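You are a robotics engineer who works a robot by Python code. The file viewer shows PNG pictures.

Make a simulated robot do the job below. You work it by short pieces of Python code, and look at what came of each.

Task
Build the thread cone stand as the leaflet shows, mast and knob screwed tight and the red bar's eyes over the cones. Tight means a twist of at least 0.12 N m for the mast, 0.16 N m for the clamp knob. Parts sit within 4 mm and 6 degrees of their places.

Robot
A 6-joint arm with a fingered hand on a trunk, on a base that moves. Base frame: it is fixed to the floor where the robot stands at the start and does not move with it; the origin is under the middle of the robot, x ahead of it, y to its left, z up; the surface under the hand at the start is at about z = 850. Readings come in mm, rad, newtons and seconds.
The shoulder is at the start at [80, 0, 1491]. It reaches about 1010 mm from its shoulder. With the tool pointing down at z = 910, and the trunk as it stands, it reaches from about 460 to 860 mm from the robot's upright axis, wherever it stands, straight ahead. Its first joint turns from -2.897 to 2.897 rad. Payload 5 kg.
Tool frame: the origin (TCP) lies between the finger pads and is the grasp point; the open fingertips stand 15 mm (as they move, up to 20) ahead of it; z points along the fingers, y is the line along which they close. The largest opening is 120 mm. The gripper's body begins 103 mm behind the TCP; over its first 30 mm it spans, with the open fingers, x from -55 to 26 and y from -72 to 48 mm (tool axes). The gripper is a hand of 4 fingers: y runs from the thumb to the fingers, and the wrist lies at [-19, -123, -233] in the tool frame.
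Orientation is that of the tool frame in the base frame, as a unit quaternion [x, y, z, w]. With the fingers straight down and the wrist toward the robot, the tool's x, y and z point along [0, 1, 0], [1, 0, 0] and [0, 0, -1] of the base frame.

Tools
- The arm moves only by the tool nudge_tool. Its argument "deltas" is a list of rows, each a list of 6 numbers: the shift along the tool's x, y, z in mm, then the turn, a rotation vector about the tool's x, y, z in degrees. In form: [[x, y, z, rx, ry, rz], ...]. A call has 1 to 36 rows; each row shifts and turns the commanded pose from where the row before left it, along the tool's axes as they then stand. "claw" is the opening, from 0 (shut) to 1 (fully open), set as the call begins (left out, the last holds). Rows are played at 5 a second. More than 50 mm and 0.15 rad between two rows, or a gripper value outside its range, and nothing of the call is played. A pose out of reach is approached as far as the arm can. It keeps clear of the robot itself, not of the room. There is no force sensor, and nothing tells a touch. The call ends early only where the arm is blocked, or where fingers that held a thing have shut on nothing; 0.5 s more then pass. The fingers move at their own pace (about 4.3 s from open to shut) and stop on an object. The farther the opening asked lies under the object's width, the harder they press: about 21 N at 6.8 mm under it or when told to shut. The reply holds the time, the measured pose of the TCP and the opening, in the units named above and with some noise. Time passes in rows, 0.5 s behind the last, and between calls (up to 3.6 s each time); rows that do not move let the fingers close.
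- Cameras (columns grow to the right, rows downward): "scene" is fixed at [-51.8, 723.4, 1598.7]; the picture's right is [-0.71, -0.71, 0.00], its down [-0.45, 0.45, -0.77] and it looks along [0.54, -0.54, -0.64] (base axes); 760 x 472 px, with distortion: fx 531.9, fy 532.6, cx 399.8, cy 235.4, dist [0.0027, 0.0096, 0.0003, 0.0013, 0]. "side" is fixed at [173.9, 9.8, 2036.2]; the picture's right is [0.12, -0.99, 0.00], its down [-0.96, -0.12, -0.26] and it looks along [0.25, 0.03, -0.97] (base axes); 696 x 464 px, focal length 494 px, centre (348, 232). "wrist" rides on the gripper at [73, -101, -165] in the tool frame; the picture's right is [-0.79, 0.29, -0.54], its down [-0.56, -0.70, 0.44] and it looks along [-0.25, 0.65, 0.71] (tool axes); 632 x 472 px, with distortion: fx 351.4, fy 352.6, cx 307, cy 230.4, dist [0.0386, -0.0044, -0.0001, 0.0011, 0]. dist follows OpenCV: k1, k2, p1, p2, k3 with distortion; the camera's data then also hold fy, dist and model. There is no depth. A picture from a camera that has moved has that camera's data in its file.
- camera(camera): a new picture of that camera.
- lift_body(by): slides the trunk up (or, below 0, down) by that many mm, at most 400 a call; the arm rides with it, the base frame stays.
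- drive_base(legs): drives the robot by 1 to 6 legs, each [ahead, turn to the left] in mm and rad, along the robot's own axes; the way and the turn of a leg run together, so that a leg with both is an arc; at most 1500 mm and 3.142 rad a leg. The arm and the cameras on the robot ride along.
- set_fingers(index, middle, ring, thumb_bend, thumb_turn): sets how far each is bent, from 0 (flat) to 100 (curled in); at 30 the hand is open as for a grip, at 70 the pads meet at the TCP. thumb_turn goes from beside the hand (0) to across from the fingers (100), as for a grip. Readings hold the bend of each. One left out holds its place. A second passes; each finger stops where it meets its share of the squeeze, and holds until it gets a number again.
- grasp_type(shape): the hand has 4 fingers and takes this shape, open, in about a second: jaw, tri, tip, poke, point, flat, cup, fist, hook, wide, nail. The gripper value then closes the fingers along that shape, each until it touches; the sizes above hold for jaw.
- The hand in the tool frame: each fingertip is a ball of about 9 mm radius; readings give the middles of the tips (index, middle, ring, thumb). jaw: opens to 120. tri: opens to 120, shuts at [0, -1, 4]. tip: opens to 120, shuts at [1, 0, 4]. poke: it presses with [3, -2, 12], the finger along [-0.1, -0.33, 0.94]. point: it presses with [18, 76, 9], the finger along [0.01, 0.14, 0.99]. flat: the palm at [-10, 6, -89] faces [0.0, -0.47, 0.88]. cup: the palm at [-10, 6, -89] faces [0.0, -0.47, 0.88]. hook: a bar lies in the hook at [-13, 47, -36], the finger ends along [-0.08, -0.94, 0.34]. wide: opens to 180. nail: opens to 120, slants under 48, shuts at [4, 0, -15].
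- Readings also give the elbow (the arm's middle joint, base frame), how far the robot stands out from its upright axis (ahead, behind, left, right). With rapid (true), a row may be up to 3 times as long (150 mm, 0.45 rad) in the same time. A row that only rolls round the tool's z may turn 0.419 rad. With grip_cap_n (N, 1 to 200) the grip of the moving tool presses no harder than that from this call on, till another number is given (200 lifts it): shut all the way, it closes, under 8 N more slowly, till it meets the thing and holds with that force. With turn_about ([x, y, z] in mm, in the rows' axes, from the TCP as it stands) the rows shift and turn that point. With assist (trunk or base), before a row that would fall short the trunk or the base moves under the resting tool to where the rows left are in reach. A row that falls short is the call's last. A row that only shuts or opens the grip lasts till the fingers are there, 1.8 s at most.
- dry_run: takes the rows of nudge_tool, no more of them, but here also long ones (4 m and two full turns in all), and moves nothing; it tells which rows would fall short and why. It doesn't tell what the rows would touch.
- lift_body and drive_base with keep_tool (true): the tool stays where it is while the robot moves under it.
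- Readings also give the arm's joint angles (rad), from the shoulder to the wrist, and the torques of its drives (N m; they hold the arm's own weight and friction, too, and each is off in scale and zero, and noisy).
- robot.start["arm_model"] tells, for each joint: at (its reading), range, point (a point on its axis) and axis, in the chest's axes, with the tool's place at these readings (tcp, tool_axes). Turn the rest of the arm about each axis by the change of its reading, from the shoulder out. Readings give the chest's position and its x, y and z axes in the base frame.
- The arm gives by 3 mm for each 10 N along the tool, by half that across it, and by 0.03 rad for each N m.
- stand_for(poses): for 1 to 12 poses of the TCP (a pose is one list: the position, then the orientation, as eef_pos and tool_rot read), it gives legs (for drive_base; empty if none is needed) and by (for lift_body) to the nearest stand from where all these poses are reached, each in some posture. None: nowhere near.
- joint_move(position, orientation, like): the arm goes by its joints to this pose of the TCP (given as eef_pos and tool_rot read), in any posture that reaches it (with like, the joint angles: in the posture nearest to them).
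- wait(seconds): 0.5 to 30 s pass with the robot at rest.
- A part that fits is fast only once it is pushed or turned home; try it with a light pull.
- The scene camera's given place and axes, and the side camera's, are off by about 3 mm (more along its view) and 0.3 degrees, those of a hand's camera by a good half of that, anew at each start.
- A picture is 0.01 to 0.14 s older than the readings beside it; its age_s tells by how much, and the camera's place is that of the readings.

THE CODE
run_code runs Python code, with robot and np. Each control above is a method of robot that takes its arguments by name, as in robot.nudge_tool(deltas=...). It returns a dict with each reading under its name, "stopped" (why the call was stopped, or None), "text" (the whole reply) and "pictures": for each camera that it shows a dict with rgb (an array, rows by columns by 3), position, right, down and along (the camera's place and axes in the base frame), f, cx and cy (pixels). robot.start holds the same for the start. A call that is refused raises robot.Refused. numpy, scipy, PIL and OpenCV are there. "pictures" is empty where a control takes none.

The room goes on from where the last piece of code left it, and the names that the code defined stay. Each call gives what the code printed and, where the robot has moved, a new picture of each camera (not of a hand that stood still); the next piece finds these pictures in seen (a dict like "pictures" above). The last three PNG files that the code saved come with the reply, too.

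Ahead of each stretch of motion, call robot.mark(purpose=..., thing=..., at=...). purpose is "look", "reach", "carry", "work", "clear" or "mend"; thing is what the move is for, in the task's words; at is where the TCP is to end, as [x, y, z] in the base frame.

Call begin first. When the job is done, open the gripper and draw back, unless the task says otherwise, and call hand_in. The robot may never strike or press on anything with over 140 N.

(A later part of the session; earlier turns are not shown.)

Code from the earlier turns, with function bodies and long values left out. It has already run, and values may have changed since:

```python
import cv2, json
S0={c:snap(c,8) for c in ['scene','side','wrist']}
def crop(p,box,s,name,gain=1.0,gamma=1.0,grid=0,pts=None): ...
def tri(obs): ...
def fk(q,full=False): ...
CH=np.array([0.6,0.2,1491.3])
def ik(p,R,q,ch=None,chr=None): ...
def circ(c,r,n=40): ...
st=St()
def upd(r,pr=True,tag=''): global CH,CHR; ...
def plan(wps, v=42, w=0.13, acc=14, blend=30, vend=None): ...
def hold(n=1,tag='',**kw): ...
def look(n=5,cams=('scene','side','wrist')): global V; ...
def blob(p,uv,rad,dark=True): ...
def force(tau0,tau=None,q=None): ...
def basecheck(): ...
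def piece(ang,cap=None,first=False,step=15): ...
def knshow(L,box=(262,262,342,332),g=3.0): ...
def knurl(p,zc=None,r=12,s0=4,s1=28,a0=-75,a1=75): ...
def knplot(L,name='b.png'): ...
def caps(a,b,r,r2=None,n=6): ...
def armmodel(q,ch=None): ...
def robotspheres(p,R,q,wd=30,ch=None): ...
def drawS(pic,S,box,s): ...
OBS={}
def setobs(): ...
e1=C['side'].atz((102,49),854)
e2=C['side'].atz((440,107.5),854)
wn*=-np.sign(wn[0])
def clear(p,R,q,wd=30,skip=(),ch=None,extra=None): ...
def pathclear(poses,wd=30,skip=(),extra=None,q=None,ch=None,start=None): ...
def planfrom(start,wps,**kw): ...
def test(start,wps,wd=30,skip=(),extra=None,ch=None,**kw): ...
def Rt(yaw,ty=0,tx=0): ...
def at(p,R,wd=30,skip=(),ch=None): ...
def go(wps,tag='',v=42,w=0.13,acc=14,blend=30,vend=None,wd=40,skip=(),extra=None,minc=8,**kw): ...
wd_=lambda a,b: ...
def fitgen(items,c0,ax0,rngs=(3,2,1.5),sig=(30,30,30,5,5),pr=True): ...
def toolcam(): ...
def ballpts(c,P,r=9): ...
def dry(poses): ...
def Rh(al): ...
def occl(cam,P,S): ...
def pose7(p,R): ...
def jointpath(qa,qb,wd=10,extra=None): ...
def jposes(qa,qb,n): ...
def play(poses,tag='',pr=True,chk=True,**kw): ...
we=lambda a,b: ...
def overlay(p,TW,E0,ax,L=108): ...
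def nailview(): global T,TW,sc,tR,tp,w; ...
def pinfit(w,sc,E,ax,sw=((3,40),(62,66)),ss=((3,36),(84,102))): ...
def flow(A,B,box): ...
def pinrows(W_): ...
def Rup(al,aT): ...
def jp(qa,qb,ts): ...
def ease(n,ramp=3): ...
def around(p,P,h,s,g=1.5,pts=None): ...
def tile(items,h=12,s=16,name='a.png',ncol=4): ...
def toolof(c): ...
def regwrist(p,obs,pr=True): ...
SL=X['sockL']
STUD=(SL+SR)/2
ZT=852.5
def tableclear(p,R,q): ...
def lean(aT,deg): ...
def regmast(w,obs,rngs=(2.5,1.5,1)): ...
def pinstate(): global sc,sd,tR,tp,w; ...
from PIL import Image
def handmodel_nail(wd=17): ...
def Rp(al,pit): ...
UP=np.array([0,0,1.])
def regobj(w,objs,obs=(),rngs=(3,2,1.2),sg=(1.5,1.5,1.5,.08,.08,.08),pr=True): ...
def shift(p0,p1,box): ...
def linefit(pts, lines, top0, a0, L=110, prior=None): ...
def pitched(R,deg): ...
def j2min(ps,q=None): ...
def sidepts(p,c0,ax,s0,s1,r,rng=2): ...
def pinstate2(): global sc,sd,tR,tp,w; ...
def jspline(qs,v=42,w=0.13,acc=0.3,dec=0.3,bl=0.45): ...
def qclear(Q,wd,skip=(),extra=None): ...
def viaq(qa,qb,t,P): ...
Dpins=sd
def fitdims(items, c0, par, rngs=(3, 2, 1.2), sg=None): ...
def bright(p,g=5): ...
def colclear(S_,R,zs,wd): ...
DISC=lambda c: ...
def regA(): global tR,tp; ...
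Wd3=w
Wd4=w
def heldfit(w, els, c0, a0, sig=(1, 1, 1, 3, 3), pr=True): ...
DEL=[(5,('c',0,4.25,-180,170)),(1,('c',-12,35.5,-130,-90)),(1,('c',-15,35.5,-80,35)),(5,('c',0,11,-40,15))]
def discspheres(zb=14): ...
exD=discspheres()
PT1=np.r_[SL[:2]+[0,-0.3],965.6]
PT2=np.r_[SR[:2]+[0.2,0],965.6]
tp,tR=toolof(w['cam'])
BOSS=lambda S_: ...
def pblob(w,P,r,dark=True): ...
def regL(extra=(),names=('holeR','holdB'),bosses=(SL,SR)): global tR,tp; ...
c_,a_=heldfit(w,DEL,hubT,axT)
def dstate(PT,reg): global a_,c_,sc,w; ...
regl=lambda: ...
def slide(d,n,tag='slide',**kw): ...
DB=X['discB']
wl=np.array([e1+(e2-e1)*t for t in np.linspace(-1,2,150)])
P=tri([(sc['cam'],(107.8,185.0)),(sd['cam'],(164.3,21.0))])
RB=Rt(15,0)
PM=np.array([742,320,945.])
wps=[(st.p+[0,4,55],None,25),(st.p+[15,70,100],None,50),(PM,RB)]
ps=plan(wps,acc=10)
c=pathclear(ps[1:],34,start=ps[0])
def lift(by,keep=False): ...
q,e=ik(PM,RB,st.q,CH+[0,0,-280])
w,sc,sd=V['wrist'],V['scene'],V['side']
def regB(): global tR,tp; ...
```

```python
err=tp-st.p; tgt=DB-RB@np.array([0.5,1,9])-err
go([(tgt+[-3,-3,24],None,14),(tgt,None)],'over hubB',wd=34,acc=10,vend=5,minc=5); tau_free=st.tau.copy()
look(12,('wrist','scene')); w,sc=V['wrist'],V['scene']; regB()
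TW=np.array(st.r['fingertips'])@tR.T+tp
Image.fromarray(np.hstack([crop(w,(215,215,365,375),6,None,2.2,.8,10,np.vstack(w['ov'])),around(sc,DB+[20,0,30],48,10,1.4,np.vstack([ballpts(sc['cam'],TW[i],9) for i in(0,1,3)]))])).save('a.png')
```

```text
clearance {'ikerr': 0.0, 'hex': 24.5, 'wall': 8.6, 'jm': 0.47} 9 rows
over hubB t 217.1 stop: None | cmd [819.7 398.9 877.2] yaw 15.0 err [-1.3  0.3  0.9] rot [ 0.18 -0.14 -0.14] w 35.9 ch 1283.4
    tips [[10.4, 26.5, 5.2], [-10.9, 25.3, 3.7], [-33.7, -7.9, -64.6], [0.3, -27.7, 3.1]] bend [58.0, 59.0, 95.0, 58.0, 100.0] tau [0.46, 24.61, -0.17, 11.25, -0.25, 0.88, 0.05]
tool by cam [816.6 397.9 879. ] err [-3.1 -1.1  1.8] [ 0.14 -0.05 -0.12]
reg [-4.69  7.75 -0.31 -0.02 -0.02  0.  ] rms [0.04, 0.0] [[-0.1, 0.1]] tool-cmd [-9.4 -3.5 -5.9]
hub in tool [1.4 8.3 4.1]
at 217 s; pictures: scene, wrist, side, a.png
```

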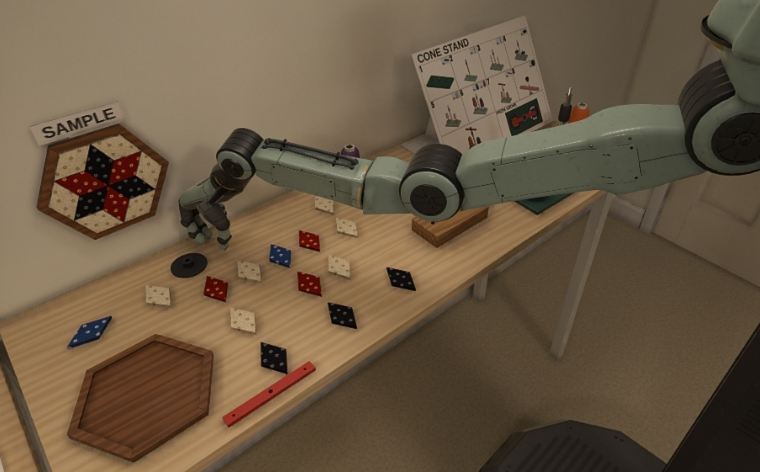

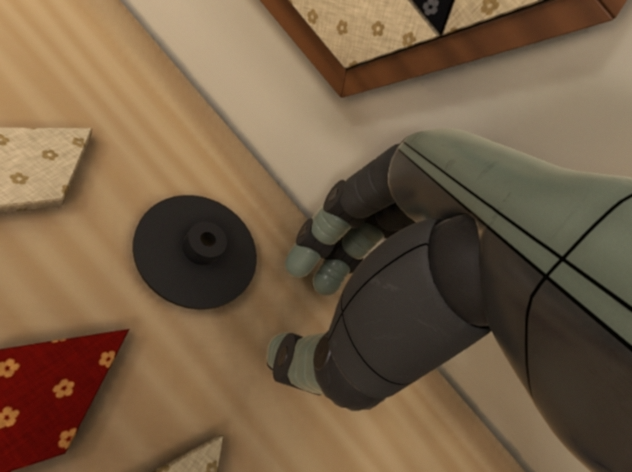

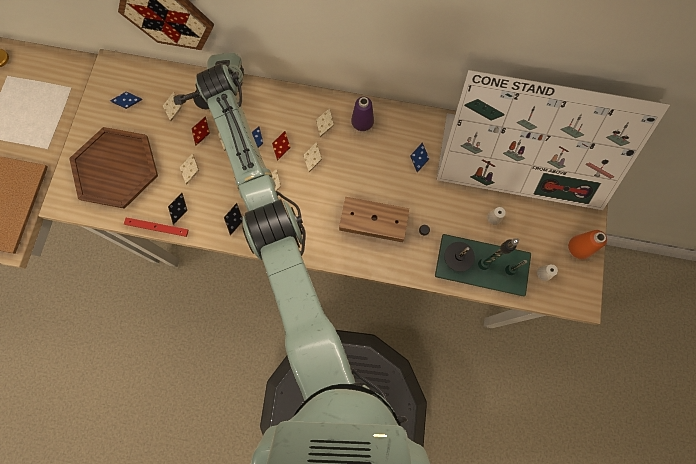

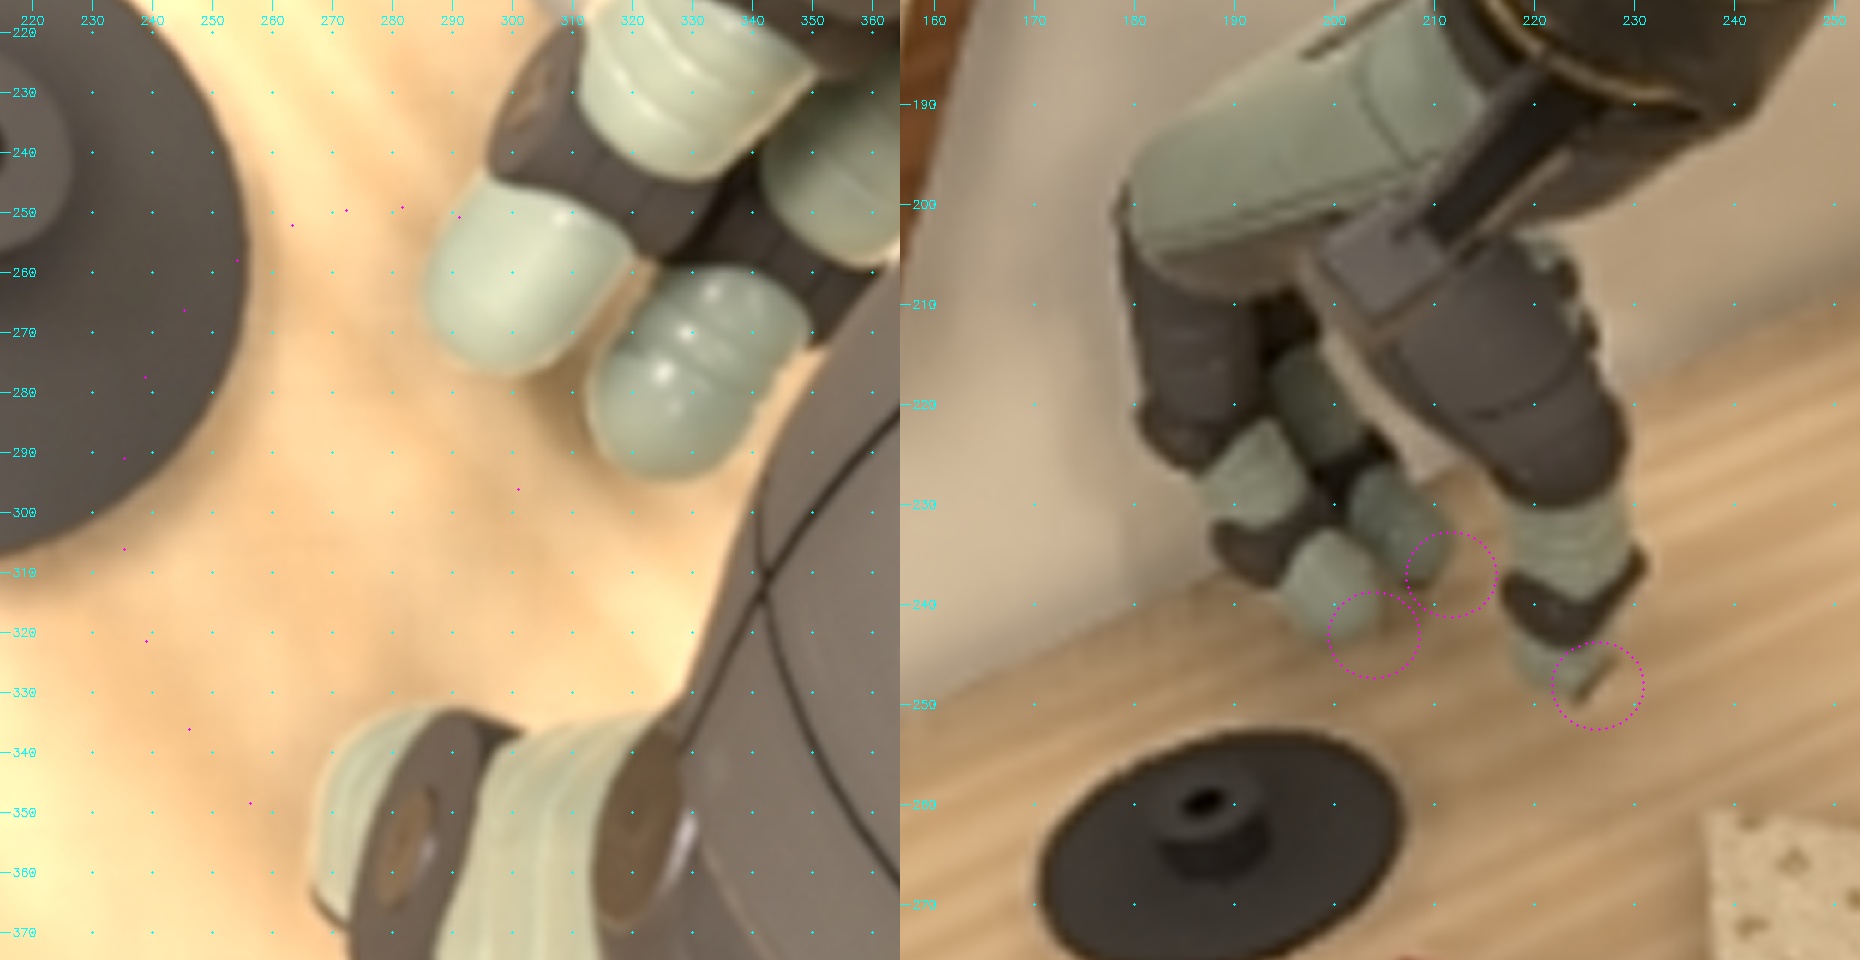

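```python
look(16); w,sc,sd=V['wrist'],V['scene'],V['side']
DB0=DB.copy()
u1=blob(sc,(187.3,259.8),2.2); u2=blob(w,(208,239),7)
print(sc['cam'].atz(u1,867.1),w['cam'].atz(u2,867.1+1.5),tri([(sc['cam'],u1),(w['cam'],u2)]),DB0)
DB=sc['cam'].atz(u1,867.1); regB()
def diffimg(a,b):
    g=np.median(a['rgbf']/np.maximum(b['rgbf'],1),axis=(0,1)); return cv2.resize(np.clip(128+2*(a['rgbf']-b['rgbf']*g),0,255).astype('uint8'),None,fx=2,fy=2)
Image.fromarray(diffimg(sc,S0['scene'])).save('a.png'); Image.fromarray(diffimg(sd,Dpins)).save('b.png')
for yw in(-10,0,15,30,45):
    R=Rt(yw); p=DB+[0,0,0.5]; q,e=ik(p,R,st.q); print(yw,q.round(2),round(e,1),[{k:round(v,1) for k,v in clear(p+[0,0,h],R,q,34).items() if v<60} for h in(0,25)])
```

```text
tool by cam [816.6 397.9 879. ] err [-3.1 -1.1  1.8] [ 0.14 -0.05 -0.12]
[809.40843052 463.46313478 867.1       ] [809.55805604 462.61978152 868.6       ] [811.46787731 462.92505878 865.43299375] [817.90834902 398.91312899 867.15542617]
reg [-1.24  0.02  0.48  0.   -0.01  0.  ] rms [0.17, 0.24] [[-0.1, 0.2]] tool-cmd [-3.1 -0.4 -1.2]
hub in tool [64.6  9.6  9.1]
-10 [-0.66  1.26  0.    0.16 -0.51 -1.01  0.99] 38.7 [{'hex': np.float64(19.1), 'wall': np.float64(23.5)}, {'hex': np.float64(15.9), 'wall': np.float64(23.5)}]
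0 [-0.63  1.29  0.    0.1  -0.45 -0.89  0.81] 25.3 [{'hex': np.float64(21.3), 'wall': np.float64(23.7)}, {'hex': np.float64(17.5), 'wall': np.float64(23.7)}]
15 [-0.59  1.31  0.    0.03 -0.27 -0.75  0.47] 13.1 [{'hex': np.float64(18.3), 'wall': np.float64(23.3)}, {'hex': np.float64(14.1), 'wall': np.float64(23.3)}]
30 [-0.55  1.31  0.    0.04 -0.02 -0.7   0.03] 12.1 [{'hex': np.float64(11.7), 'wall': np.float64(20.4)}, {'hex': np.float64(10.8), 'wall': np.float64(20.4)}]
45 [-0.5   1.24  0.    0.19  0.21 -0.82 -0.37] 25.9 [{'hex': np.float64(11.5), 'wall': np.float64(21.0)}, {'hex': np.float64(11.5), 'wall': np.float64(21.0)}]
at 217 s; pictures: a.png, b.png
```

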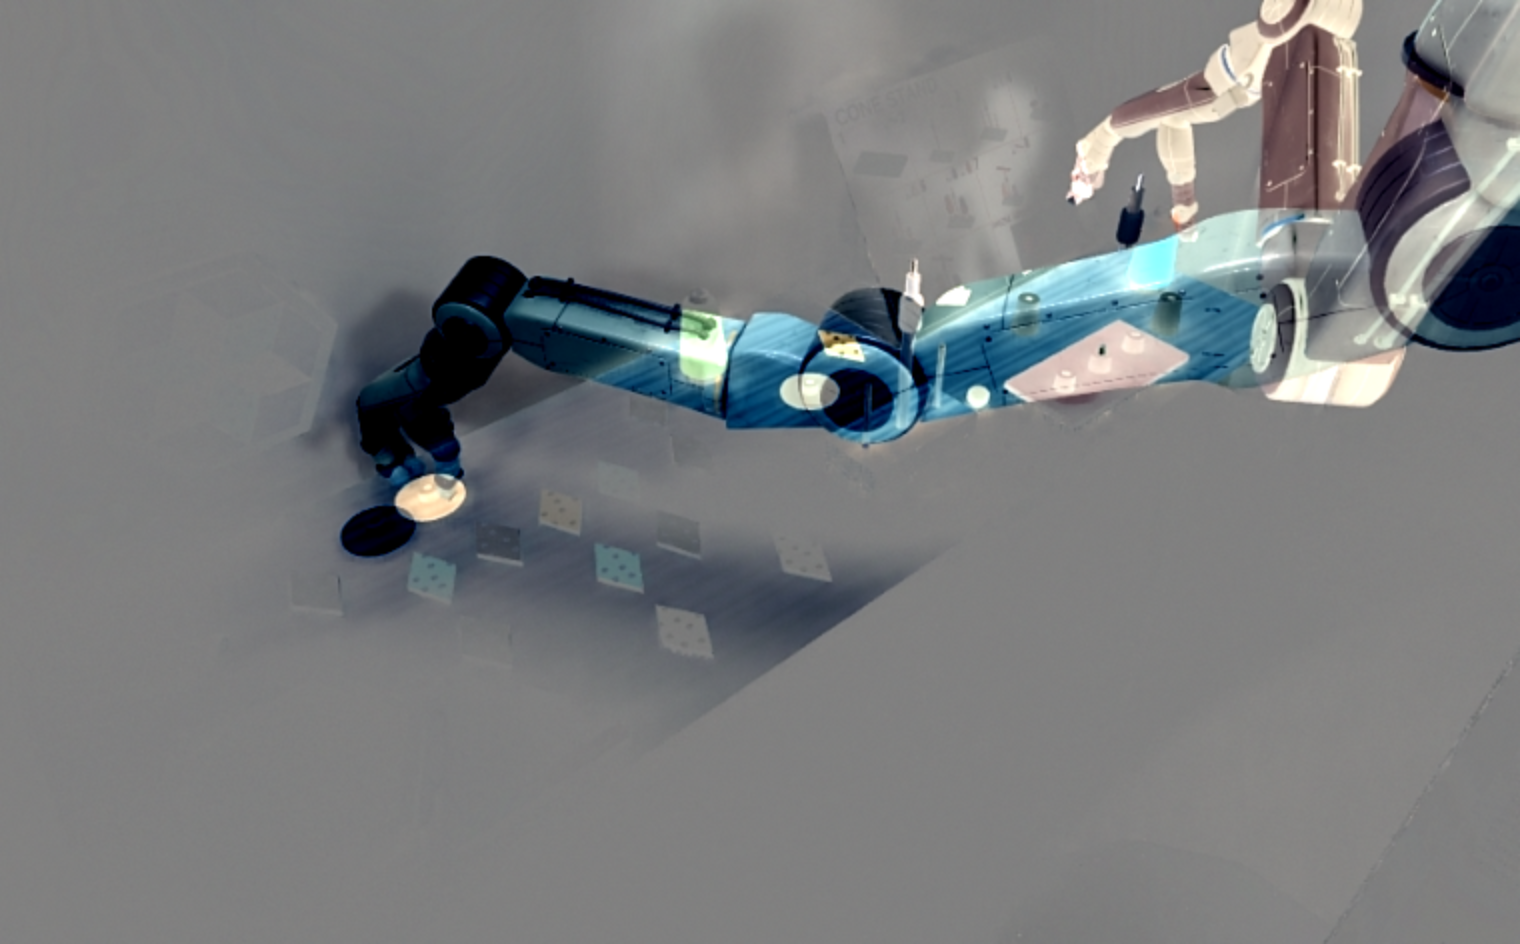

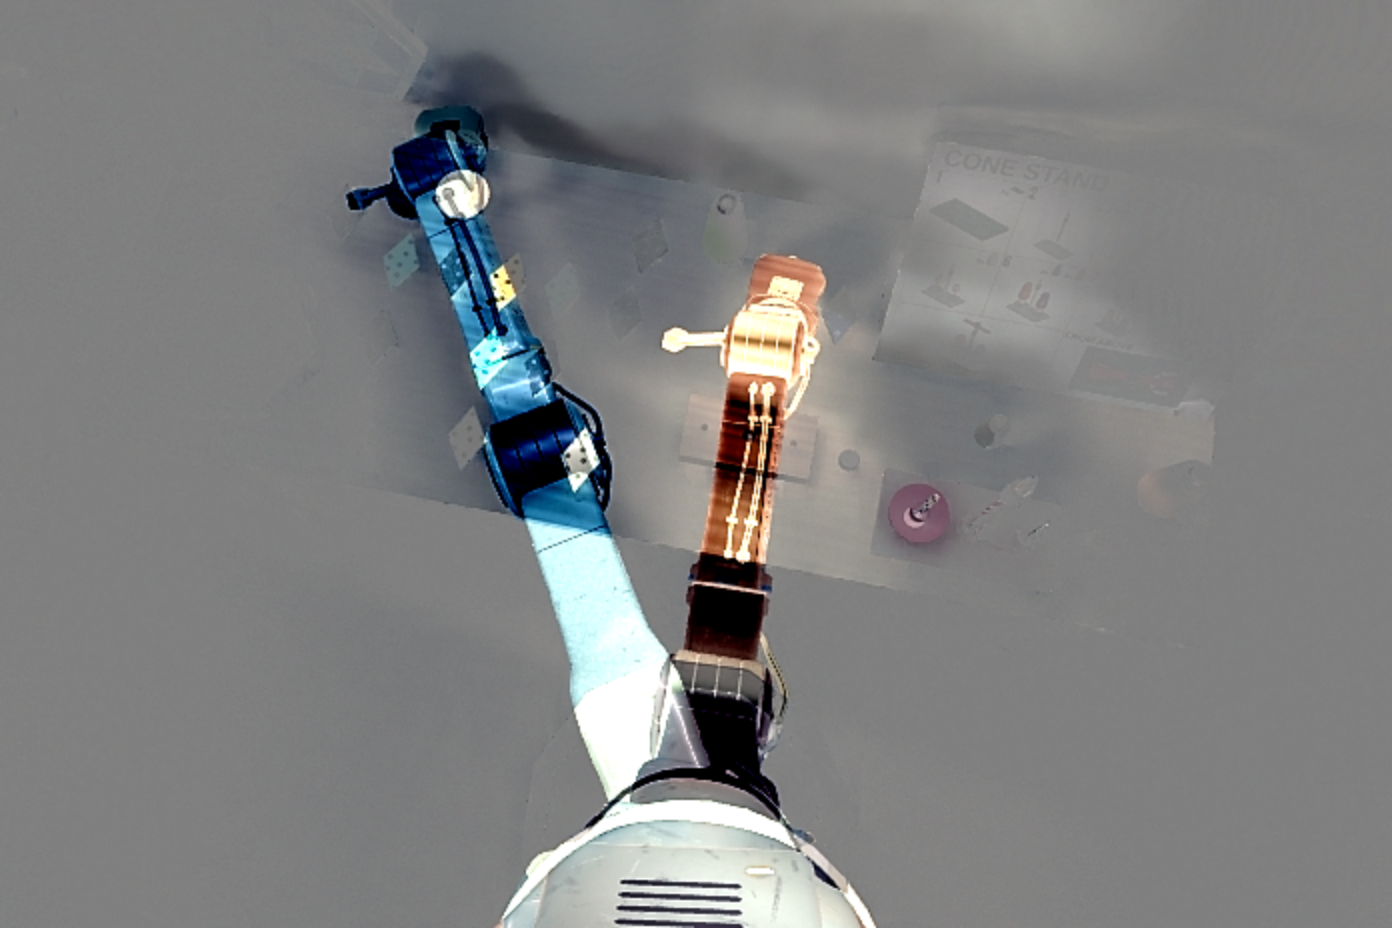

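```python
for dzc in(0,-50,-80,-110,-150):
    ch=CH+[0,0,dzc]; o=[]
    for tx in(0,-2,-3,-4,3):
        R=Rt(20,0,tx); p=DB+[3,0,2]; q,e=ik(p,R,st.q,ch); o.append('%d: J4 %.2f e%.0f'%(tx,q[3],e))
    print(dzc,o,ik(st.p+[-10,30,30],Rt(20,0,-3),st.q,ch)[0].round(2))
```

```text
0 ['0: J4 0.03 e14', '-2: J4 0.25 e49', '-3: J4 0.16 e48', '-4: J4 0.30 e0', '3: J4 0.03 e24'] [-0.54  1.03  0.    0.74 -0.14 -1.08  0.21]
-50 ['0: J4 0.19 e4', '-2: J4 0.45 e0', '-3: J4 0.51 e0', '-4: J4 0.57 e0', '3: J4 0.03 e14'] [-0.54  1.06  0.    0.82 -0.13 -1.19  0.19]
-80 ['0: J4 0.39 e0', '-2: J4 0.54 e0', '-3: J4 0.59 e0', '-4: J4 0.64 e0', '3: J4 0.10 e11'] [-0.54  1.08  0.    0.86 -0.13 -1.25  0.19]
-110 ['0: J4 0.47 e0', '-2: J4 0.59 e0', '-3: J4 0.64 e0', '-4: J4 0.68 e0', '3: J4 0.22 e5'] [-0.54  1.12  0.    0.87 -0.13 -1.3   0.18]
-150 ['0: J4 0.52 e0', '-2: J4 0.63 e0', '-3: J4 0.68 e0', '-4: J4 0.72 e0', '3: J4 0.19 e23'] [-0.54  1.17  0.    0.88 -0.12 -1.37  0.17]
at 217 s; pictures: none, as the robot has not moved
```

```python
robot.mark(purpose='reach',thing='second disc, at its new place',at=DB.round().tolist())
lift(-85,True)
look(10,('wrist','scene')); w,sc=V['wrist'],V['scene']
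d2=sc['cam'].atz(pblob(sc,DB,4.3)[1],867.1); print(d2-DB); assert np.linalg.norm(d2-DB)<1.5
regB(); err=tp-st.p
RB=Rt(17,0,-2); tgt=DB-RB@np.array([0.5,0.8,8])-err
go([(tgt+[0,-8,9],RB,6),(tgt,None)],'over hubB',wd=34,acc=8,vend=5,minc=5); tau_free=st.tau.copy()
look(12,('wrist','scene')); w,sc=V['wrist'],V['scene']; regB()
TW=np.array(st.r['fingertips'])@tR.T+tp
Image.fromarray(np.hstack([crop(w,(215,215,365,375),6,None,2.2,.8,10,np.vstack(w['ov'])),around(sc,DB+[20,0,30],48,10,1.4,np.vstack([ballpts(sc['cam'],TW[i],9) for i in(0,1,3)]))])).save('a.png')
```

```text
lift_body t 218.9 stop: None | cmd [819.7 398.9 877.2] yaw 15.0 err [-0.6 -0.3  1.6] rot [ 0.18 -0.14 -0.14] w 35.9 ch 1196.0
    tips [[10.4, 26.5, 5.2], [-10.9, 25.3, 3.7], [-33.7, -7.9, -64.6], [0.3, -27.7, 3.1]] bend [58.0, 59.0, 95.0, 58.0, 100.0] tau [0.35, 25.55, -0.1, 10.67, -0.3, 1.03, 0.13]
tool by cam [817.6 398.7 879.5] err [-2.1 -0.2  2.3] [ 0.06 -0.19 -0.07]
[-0.01817513 -0.00604301  0.        ]
reg [-0.84  0.73 -0.37 -0.01 -0.01  0.  ] rms [0.2, 0.18] [[0.0, 0.2]] tool-cmd [-2.8 -0.3 -0.1]
hub in tool [64.5  9.4 10. ]
clearance {'ikerr': 0.0, 'hex': 16.4, 'wall': 9.0, 'jm': 0.52} 7 rows
over hubB t 220.7 stop: None | cmd [811.3 462.9 875.2] yaw 17.0 err [0.2 1.  2. ] rot [ 0.12 -0.03 -0.17] w 35.9 ch 1196.1
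    tips [[10.4, 26.5, 5.2], [-10.9, 25.3, 3.7], [-33.7, -7.9, -64.6], [0.3, -27.7, 3.1]] bend [58.0, 59.0, 95.0, 58.0, 100.0] tau [0.29, 25.74, -0.34, 11.2, -0.33, 0.93, 0.05]
tool by cam [808.9 463.4 877.5] err [-2.4  0.5  2.3] [ 0.09  0.12 -0.1 ]
reg [-0.04  0.86  0.21 -0.01  0.    0.  ] rms [0.52, 0.15] [[-0.2, 0.1]] tool-cmd [-2.3 -0.3 -0.2]
hub in tool [0.6 0.3 7.9]
at 221 s; pictures: scene, wrist, side, a.png
```

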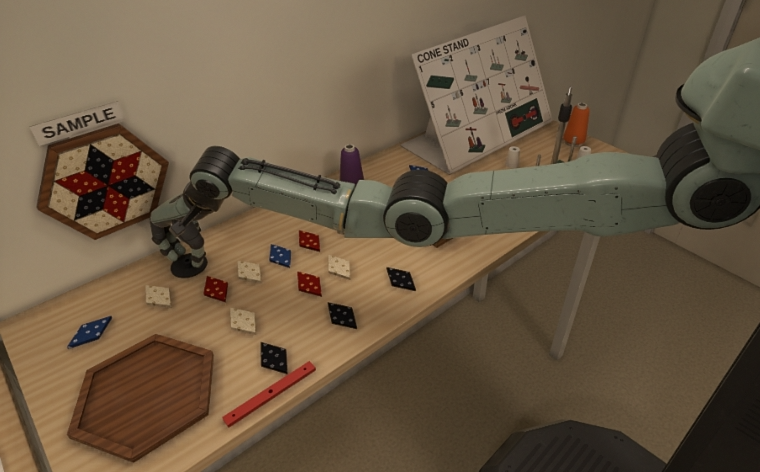

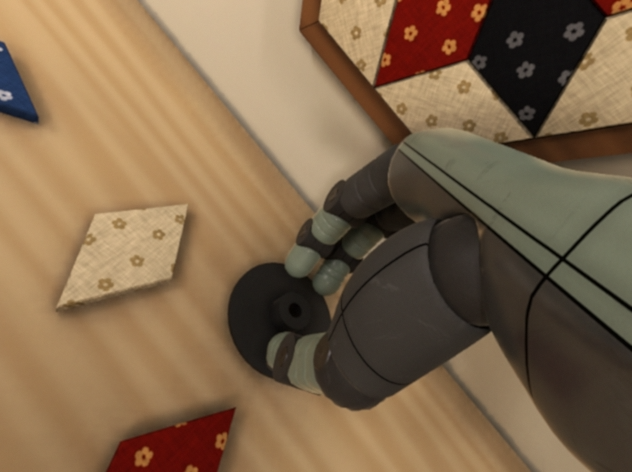

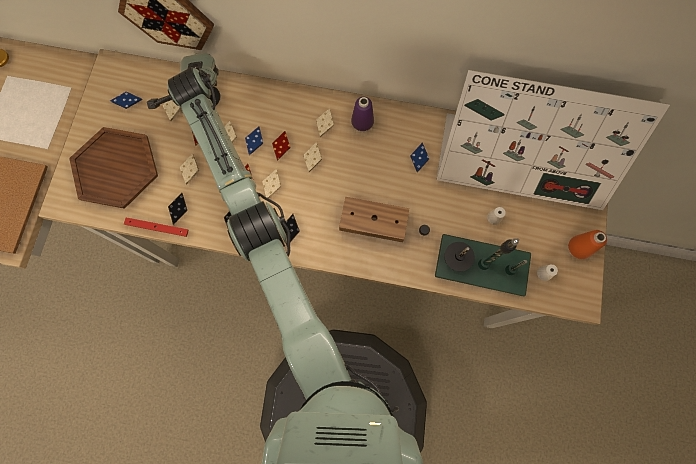

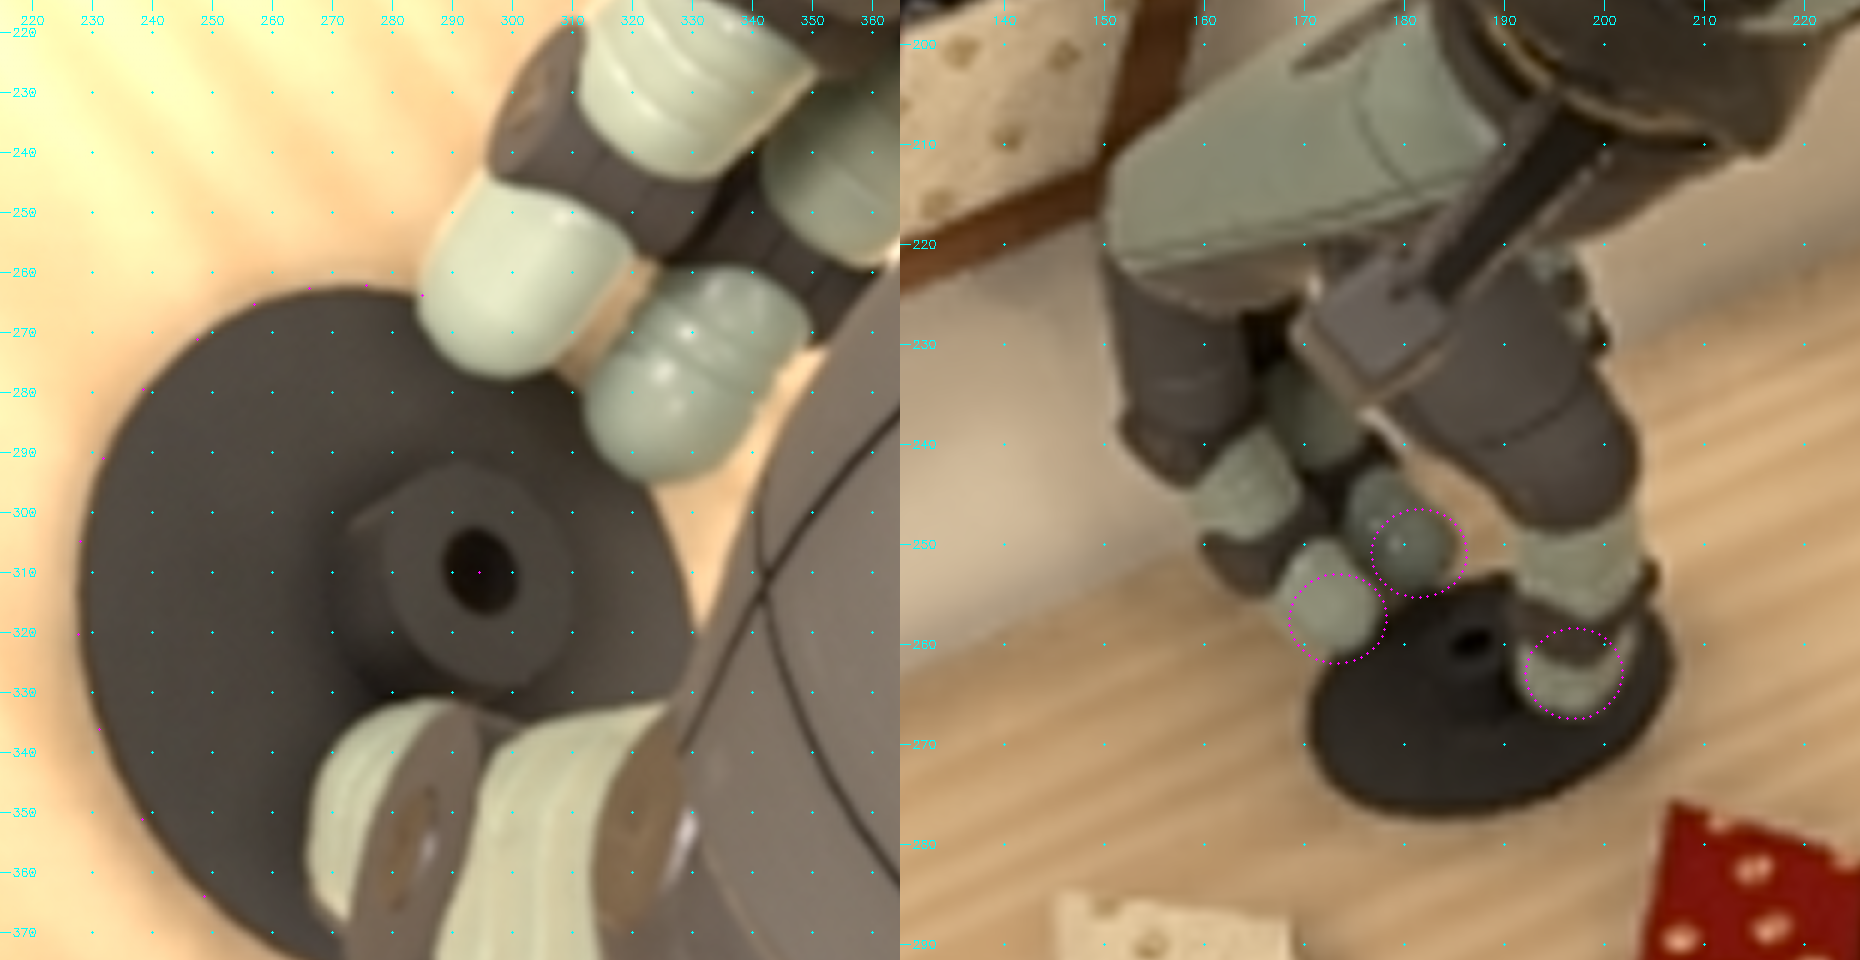

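```python
d=tR@(tR.T@(DB-tp)-np.array([0.6,0.1,0.4])); slide(d,3); F=force(tau_free); print(F,st.tau-tau_free)
look(12,('wrist','scene')); w,sc=V['wrist'],V['scene']; regB()
print(pblob(w,DB,4.3)[1],blob(Wd3,(301,307),7))
```

```text
[-0.4 -0.   0.6] [ 0.1  -0.41  0.16 -0.28 -0.14 -0.02  0.07]
tool by cam [809.8 462.4 869.9] err [-2.  -0.8  2.3] [ 0.07 -0.02 -0.04]
reg [-0.33  0.8  -0.16 -0.01 -0.    0.  ] rms [0.09, 0.16] [[-0.0, 0.1]] tool-cmd [-2.3 -1.2 -0.1]
hub in tool [1.5 0.4 0.5]
(np.float64(300.0481001835809), np.float64(305.272919372272)) (np.float64(300.95390760340223), np.float64(307.27030989686773))
at 222 s; pictures: scene, wrist, side
```

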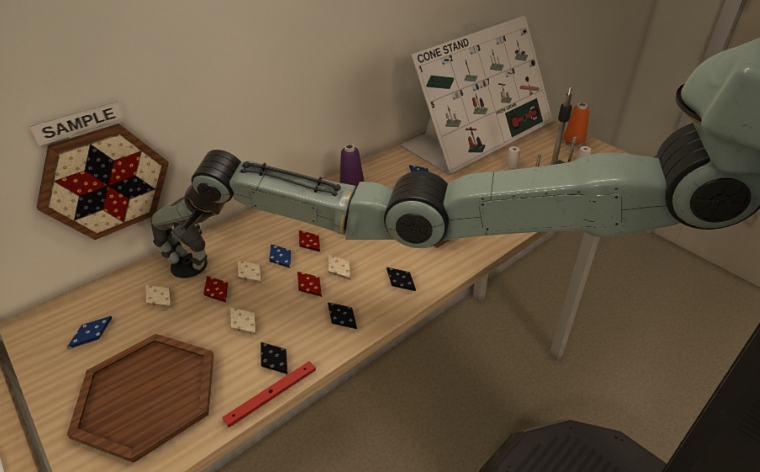

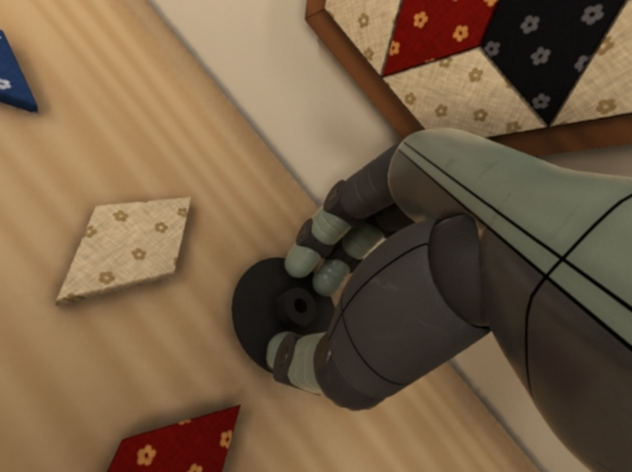

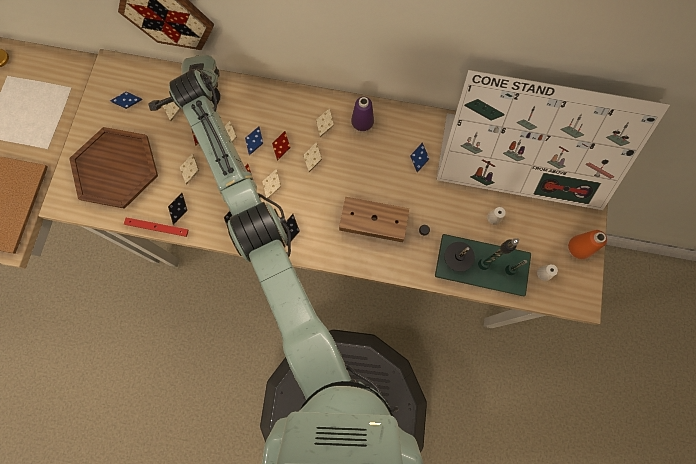

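```python
pp=st.p+tR@np.array([0.8,0.4,0.8])
play([(pp,st.R)]*5,'shut',claw=0,grip_cap_n=7); print(force(tau_free))
look(12,('wrist','scene')); w,sc=V['wrist'],V['scene']; regB(); hubT=tR.T@(DB-tp); axT=tR.T@UP
assert 11<st.r['gripper_width']<16.5 and np.linalg.norm(hubT-[.8,0,0])<2
robot.mark(purpose='carry',thing='second disc onto the right pin',at=[438,-355,900])
go([(st.p+[-4,-2,18],None,8),(st.p+[-60,-50,30],None)],'lift',wd=22,acc=6,vend=12,minc=5)
look(12,('wrist','scene')); w,sc=V['wrist'],V['scene']
c_,a_=heldfit(w,DEL,hubT,axT); print(c_.round(2),a_.round(3),hubT.round(2),axT.round(3))
Image.fromarray(np.hstack([crop(w,(215,225,365,385),6,None,2.2,.8,10,w['hv']),around(sc,st.p,24,20,1.6)])).save('a.png')
```

```text
shut t 223.1 stop: None | cmd [811.9 464.  866.9] yaw 17.0 err [-1.9  0.2  3.4] rot [ 0.09  0.13 -0.16] w 14.2 ch 1195.7
    tips [[11.2, 20.0, 5.1], [-10.9, 19.2, 4.8], [-33.7, -7.9, -64.6], [0.4, -14.7, 3.1]] bend [62.0, 63.0, 95.0, 67.0, 100.0] tau [0.38, 23.91, -0.09, 9.25, -0.41, 0.83, 0.05]
[-1.2 -0.5  3. ]
tool by cam [808.2 463.1 870.5] err [-3.8 -0.9  3.6] [ 0.16  0.24 -0.13]
reg [-0.35  2.37 -0.48 -0.01 -0.    0.  ] rms [0.3, 0.11] [[-0.0, 0.2]] tool-cmd [-5.1 -2.5  0.7]
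hub in tool [1.1 3.  0.6]
Traceback (most recent call last):
  File "code128", line 4, in <module>
    assert 11<st.r['gripper_width']<16.5 and np.linalg.norm(hubT-[.8,0,0])<2
           ^^^^^^^^^^^^^^^^^^^^^^^^^^^^^^^^^^^^^^^^^^^^^^^^^^^^^^^^^^^^^^^^^
AssertionError
at 223 s; pictures: scene, wrist, side
```

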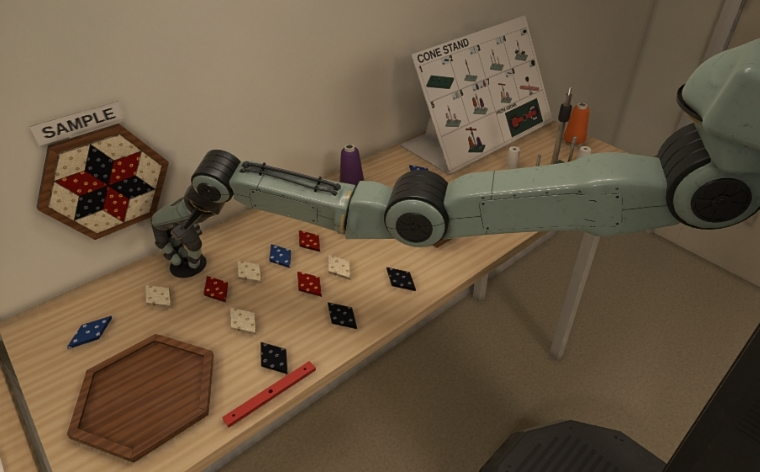

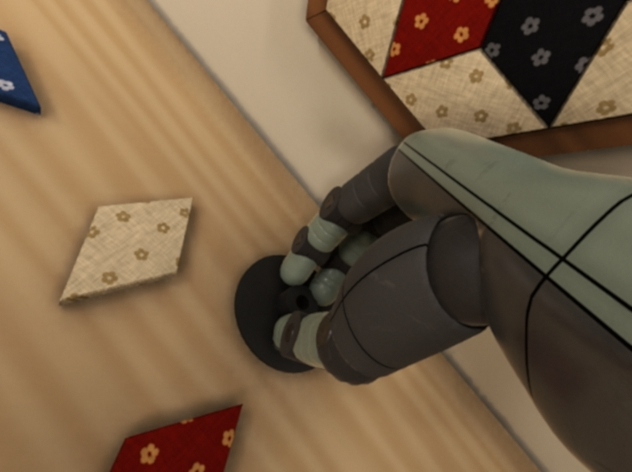

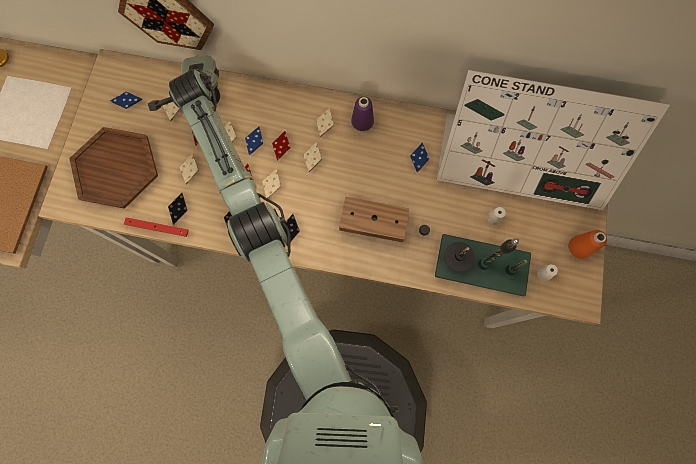

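```python
hold(3,'shut'); print(force(tau_free))
look(12,('wrist','scene')); w,sc=V['wrist'],V['scene']
c_,a_=heldfit(w,DEL,hubT,axT,sig=(2,2,1,1,1)); print(c_.round(2),a_.round(3),hubT.round(2),axT.round(3))
Image.fromarray(np.hstack([crop(w,(215,225,365,385),6,None,2.2,.8,10,w['hv']),crop(Wd4,(215,225,365,385),6,None,2.2,.8,10)])).save('a.png')
```

```text
shut t 224.2 stop: None | cmd [811.9 464.  866.9] yaw 17.0 err [-2.2 -0.3  2.9] rot [ 0.09  0.13 -0.  ] w 15.0 ch 1195.6
    tips [[11.1, 18.2, 5.3], [-12.5, 17.7, 5.0], [-33.3, -7.1, -74.1], [-0.8, -13.9, 2.5]] bend [64.0, 64.0, 100.0, 66.0, 100.0] tau [0.25, 23.86, -0.1, 9.99, -0.33, 0.74, 0.12]
[-0.5 -0.4  2.5]
tool by cam [808.4 463.1 870.2] err [-3.5 -0.9  3.3] [ 0.24  0.14 -0.16]
fit [ 0.43 -3.83 -0.13  0.81 -0.88] sd [0.17 0.23 0.41 0.6  0.6 ] rms px [0.25, 0.3, 0.21, 0.11]
[0.43 3.83 0.13] [ 0.014  0.015 -1.   ] [1.11 3.01 0.58] [ 0.004  0.031 -1.   ]
at 224 s; pictures: scene, wrist, side, a.png
```

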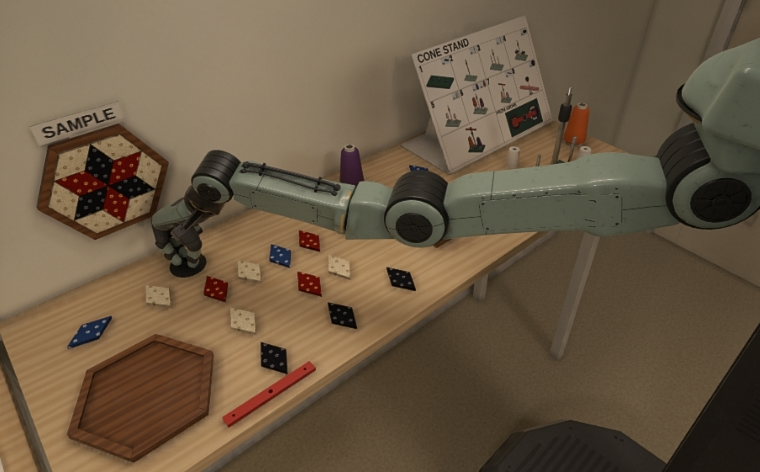

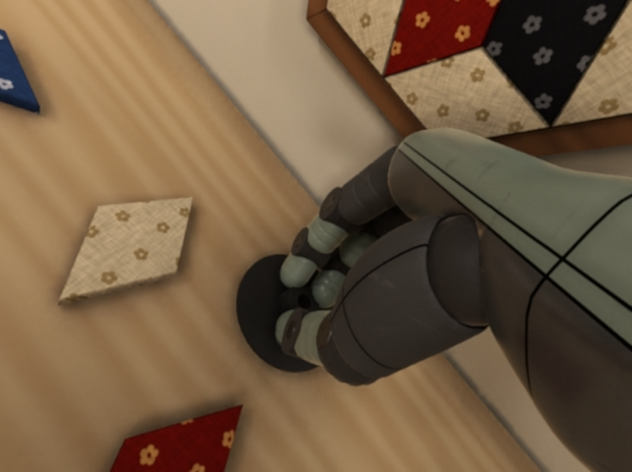

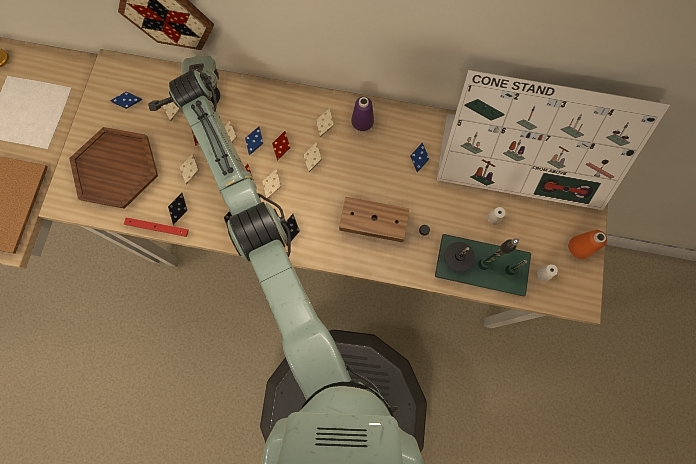

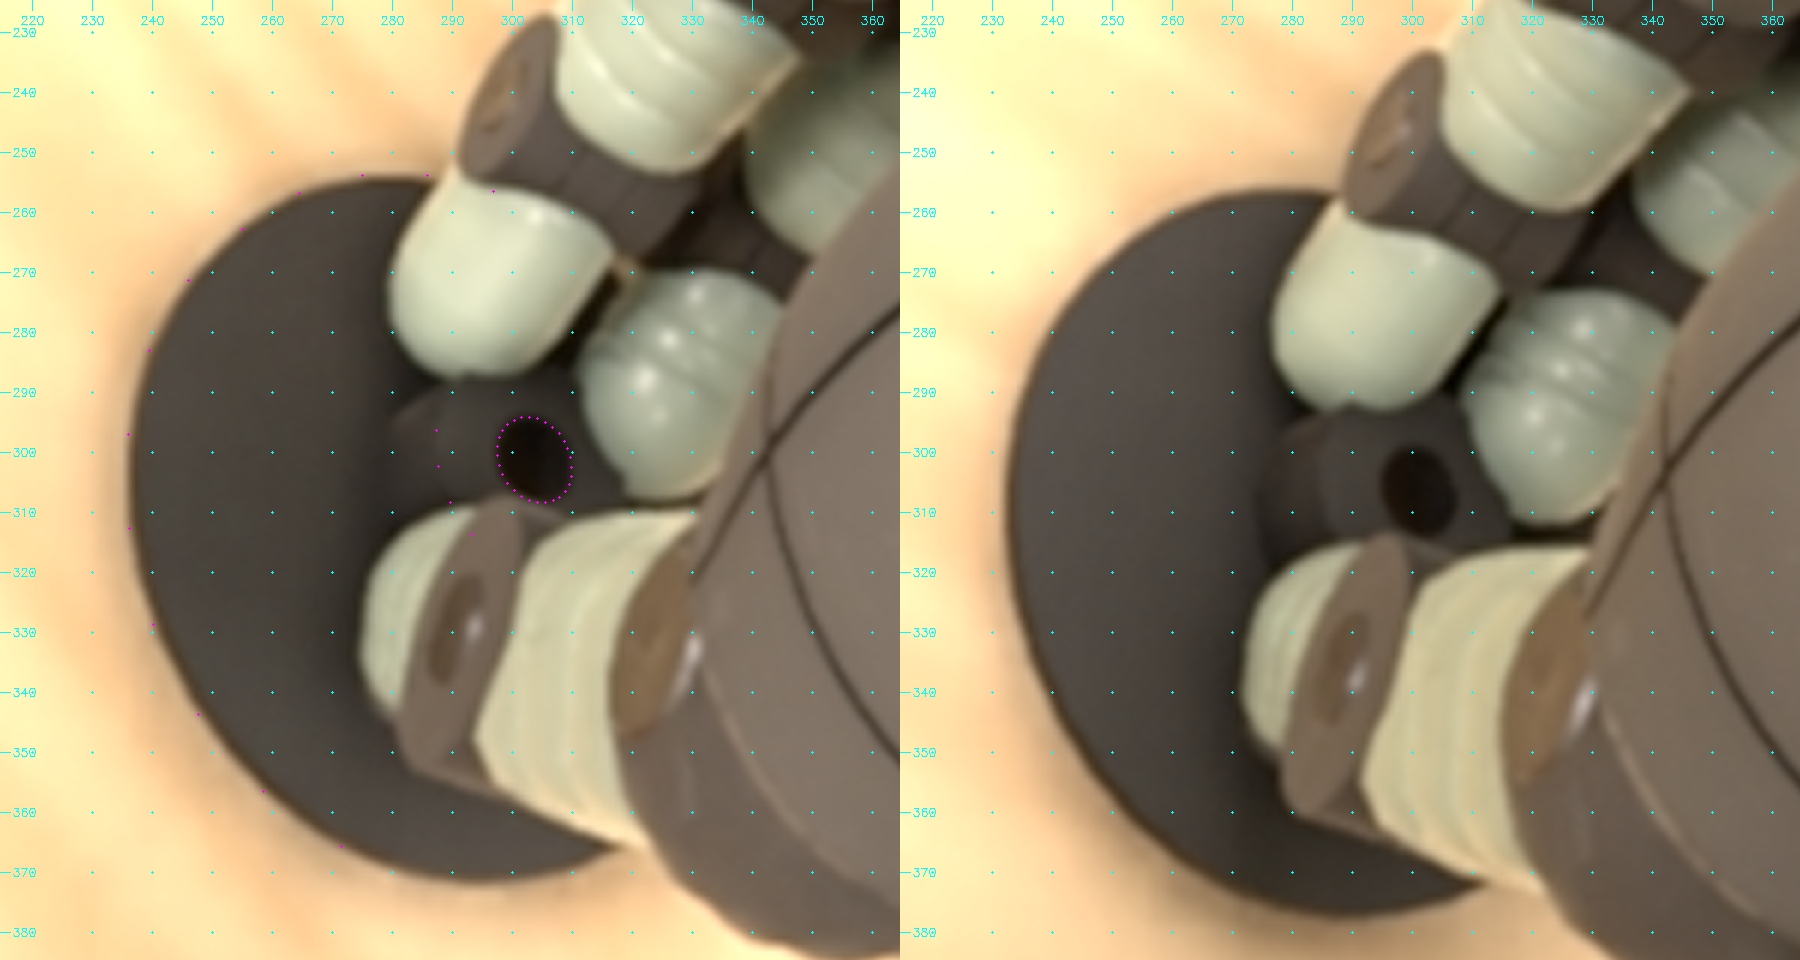

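```python
hubT=c_.copy(); WB2=w
robot.mark(purpose='carry',thing='second disc onto the right pin',at=[438,-355,900])
go([(st.p+[-4,-2,18],None,8),(st.p+[-55,-55,32],None)],'lift',wd=22,acc=6,vend=12,minc=5)
look(12,('wrist','scene')); w,sc=V['wrist'],V['scene']
c_,a_=heldfit(w,DEL,hubT,axT); print(c_.round(2),a_.round(3),hubT.round(2),axT.round(3))
Image.fromarray(np.hstack([crop(w,(215,225,365,385),6,None,2.2,.8,10,w['hv']),around(sc,st.p,24,20,1.6)])).save('a.png')
RR=Rt(-8,0,-1.5); tgt=PT2+[0,-3,15+11]-RR@hubT+[3,1.5,1.5]
for up in(260,300,364):
    ch=CH+[0,0,up]; s=(st.p+[0,0,up],st.R); qs=st.q.copy()
    for wp in ([((490,-270,1150),Rt(-8),60),((455,-385,1120),RR,50),(tgt+[0,-10,25],RR,20),(tgt,RR)],[((540,-280,1080),Rt(-8),60),((490,-385,1060),RR,50),(tgt+[0,-10,15],RR,20),(tgt,RR)]):
        ps=planfrom(s,wp); print(up,len(ps),pathclear(ps,22,(),exD,qs,ch,s))
```

```text
clearance {'ikerr': 0.0, 'hex': 17.3, 'wall': 23.4, 'jm': 0.49} 7 rows
lift t 226.1 stop: None | cmd [756.9 409.  898.9] yaw 17.0 err [-1.6  0.6  2.3] rot [ 0.02  0.04 -0.07] w 13.9 ch 1195.8
    tips [[11.1, 18.2, 5.3], [-12.5, 17.7, 5.0], [-32.9, -5.8, -78.4], [-0.8, -13.9, 2.5]] bend [64.0, 64.0, 100.0, 67.0, 100.0] tau [0.03, 23.93, -0.01, 10.22, -0.43, 0.99, 0.08]
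tool by cam [754.2 409.8 900.3] err [-2.8  0.8  1.4] [ 0.19 -0.05 -0.14]
fit [ 0.56 -3.97 -0.45  0.92 -0.8 ] sd [0.16 0.23 0.4  0.68 0.61] rms px [0.22, 0.25, 0.15, 0.02]
[0.56 3.97 0.45] [ 0.016  0.014 -1.   ] [0.43 3.83 0.13] [ 0.004  0.031 -1.   ]
260 26 {'ikerr': 23.8, 'mast': 9.3, 'pin2': 11.6, 'jm': 0.0}
260 25 {'ikerr': 0.0, 'mast': 17.7, 'pin2': 11.6, 'jm': 0.15}
300 26 {'ikerr': 0.0, 'mast': 9.3, 'pin2': 11.6, 'jm': 0.03}
300 25 {'ikerr': 0.0, 'mast': 17.9, 'pin2': 11.6, 'jm': 0.23}
364 26 {'ikerr': 0.0, 'mast': 9.4, 'pin2': 11.6, 'jm': 0.18}
364 26 {'ikerr': 0.0, 'mast': 17.5, 'pin2': 11.6, 'jm': 0.32}
at 226 s; pictures: scene, wrist, side, a.png
```

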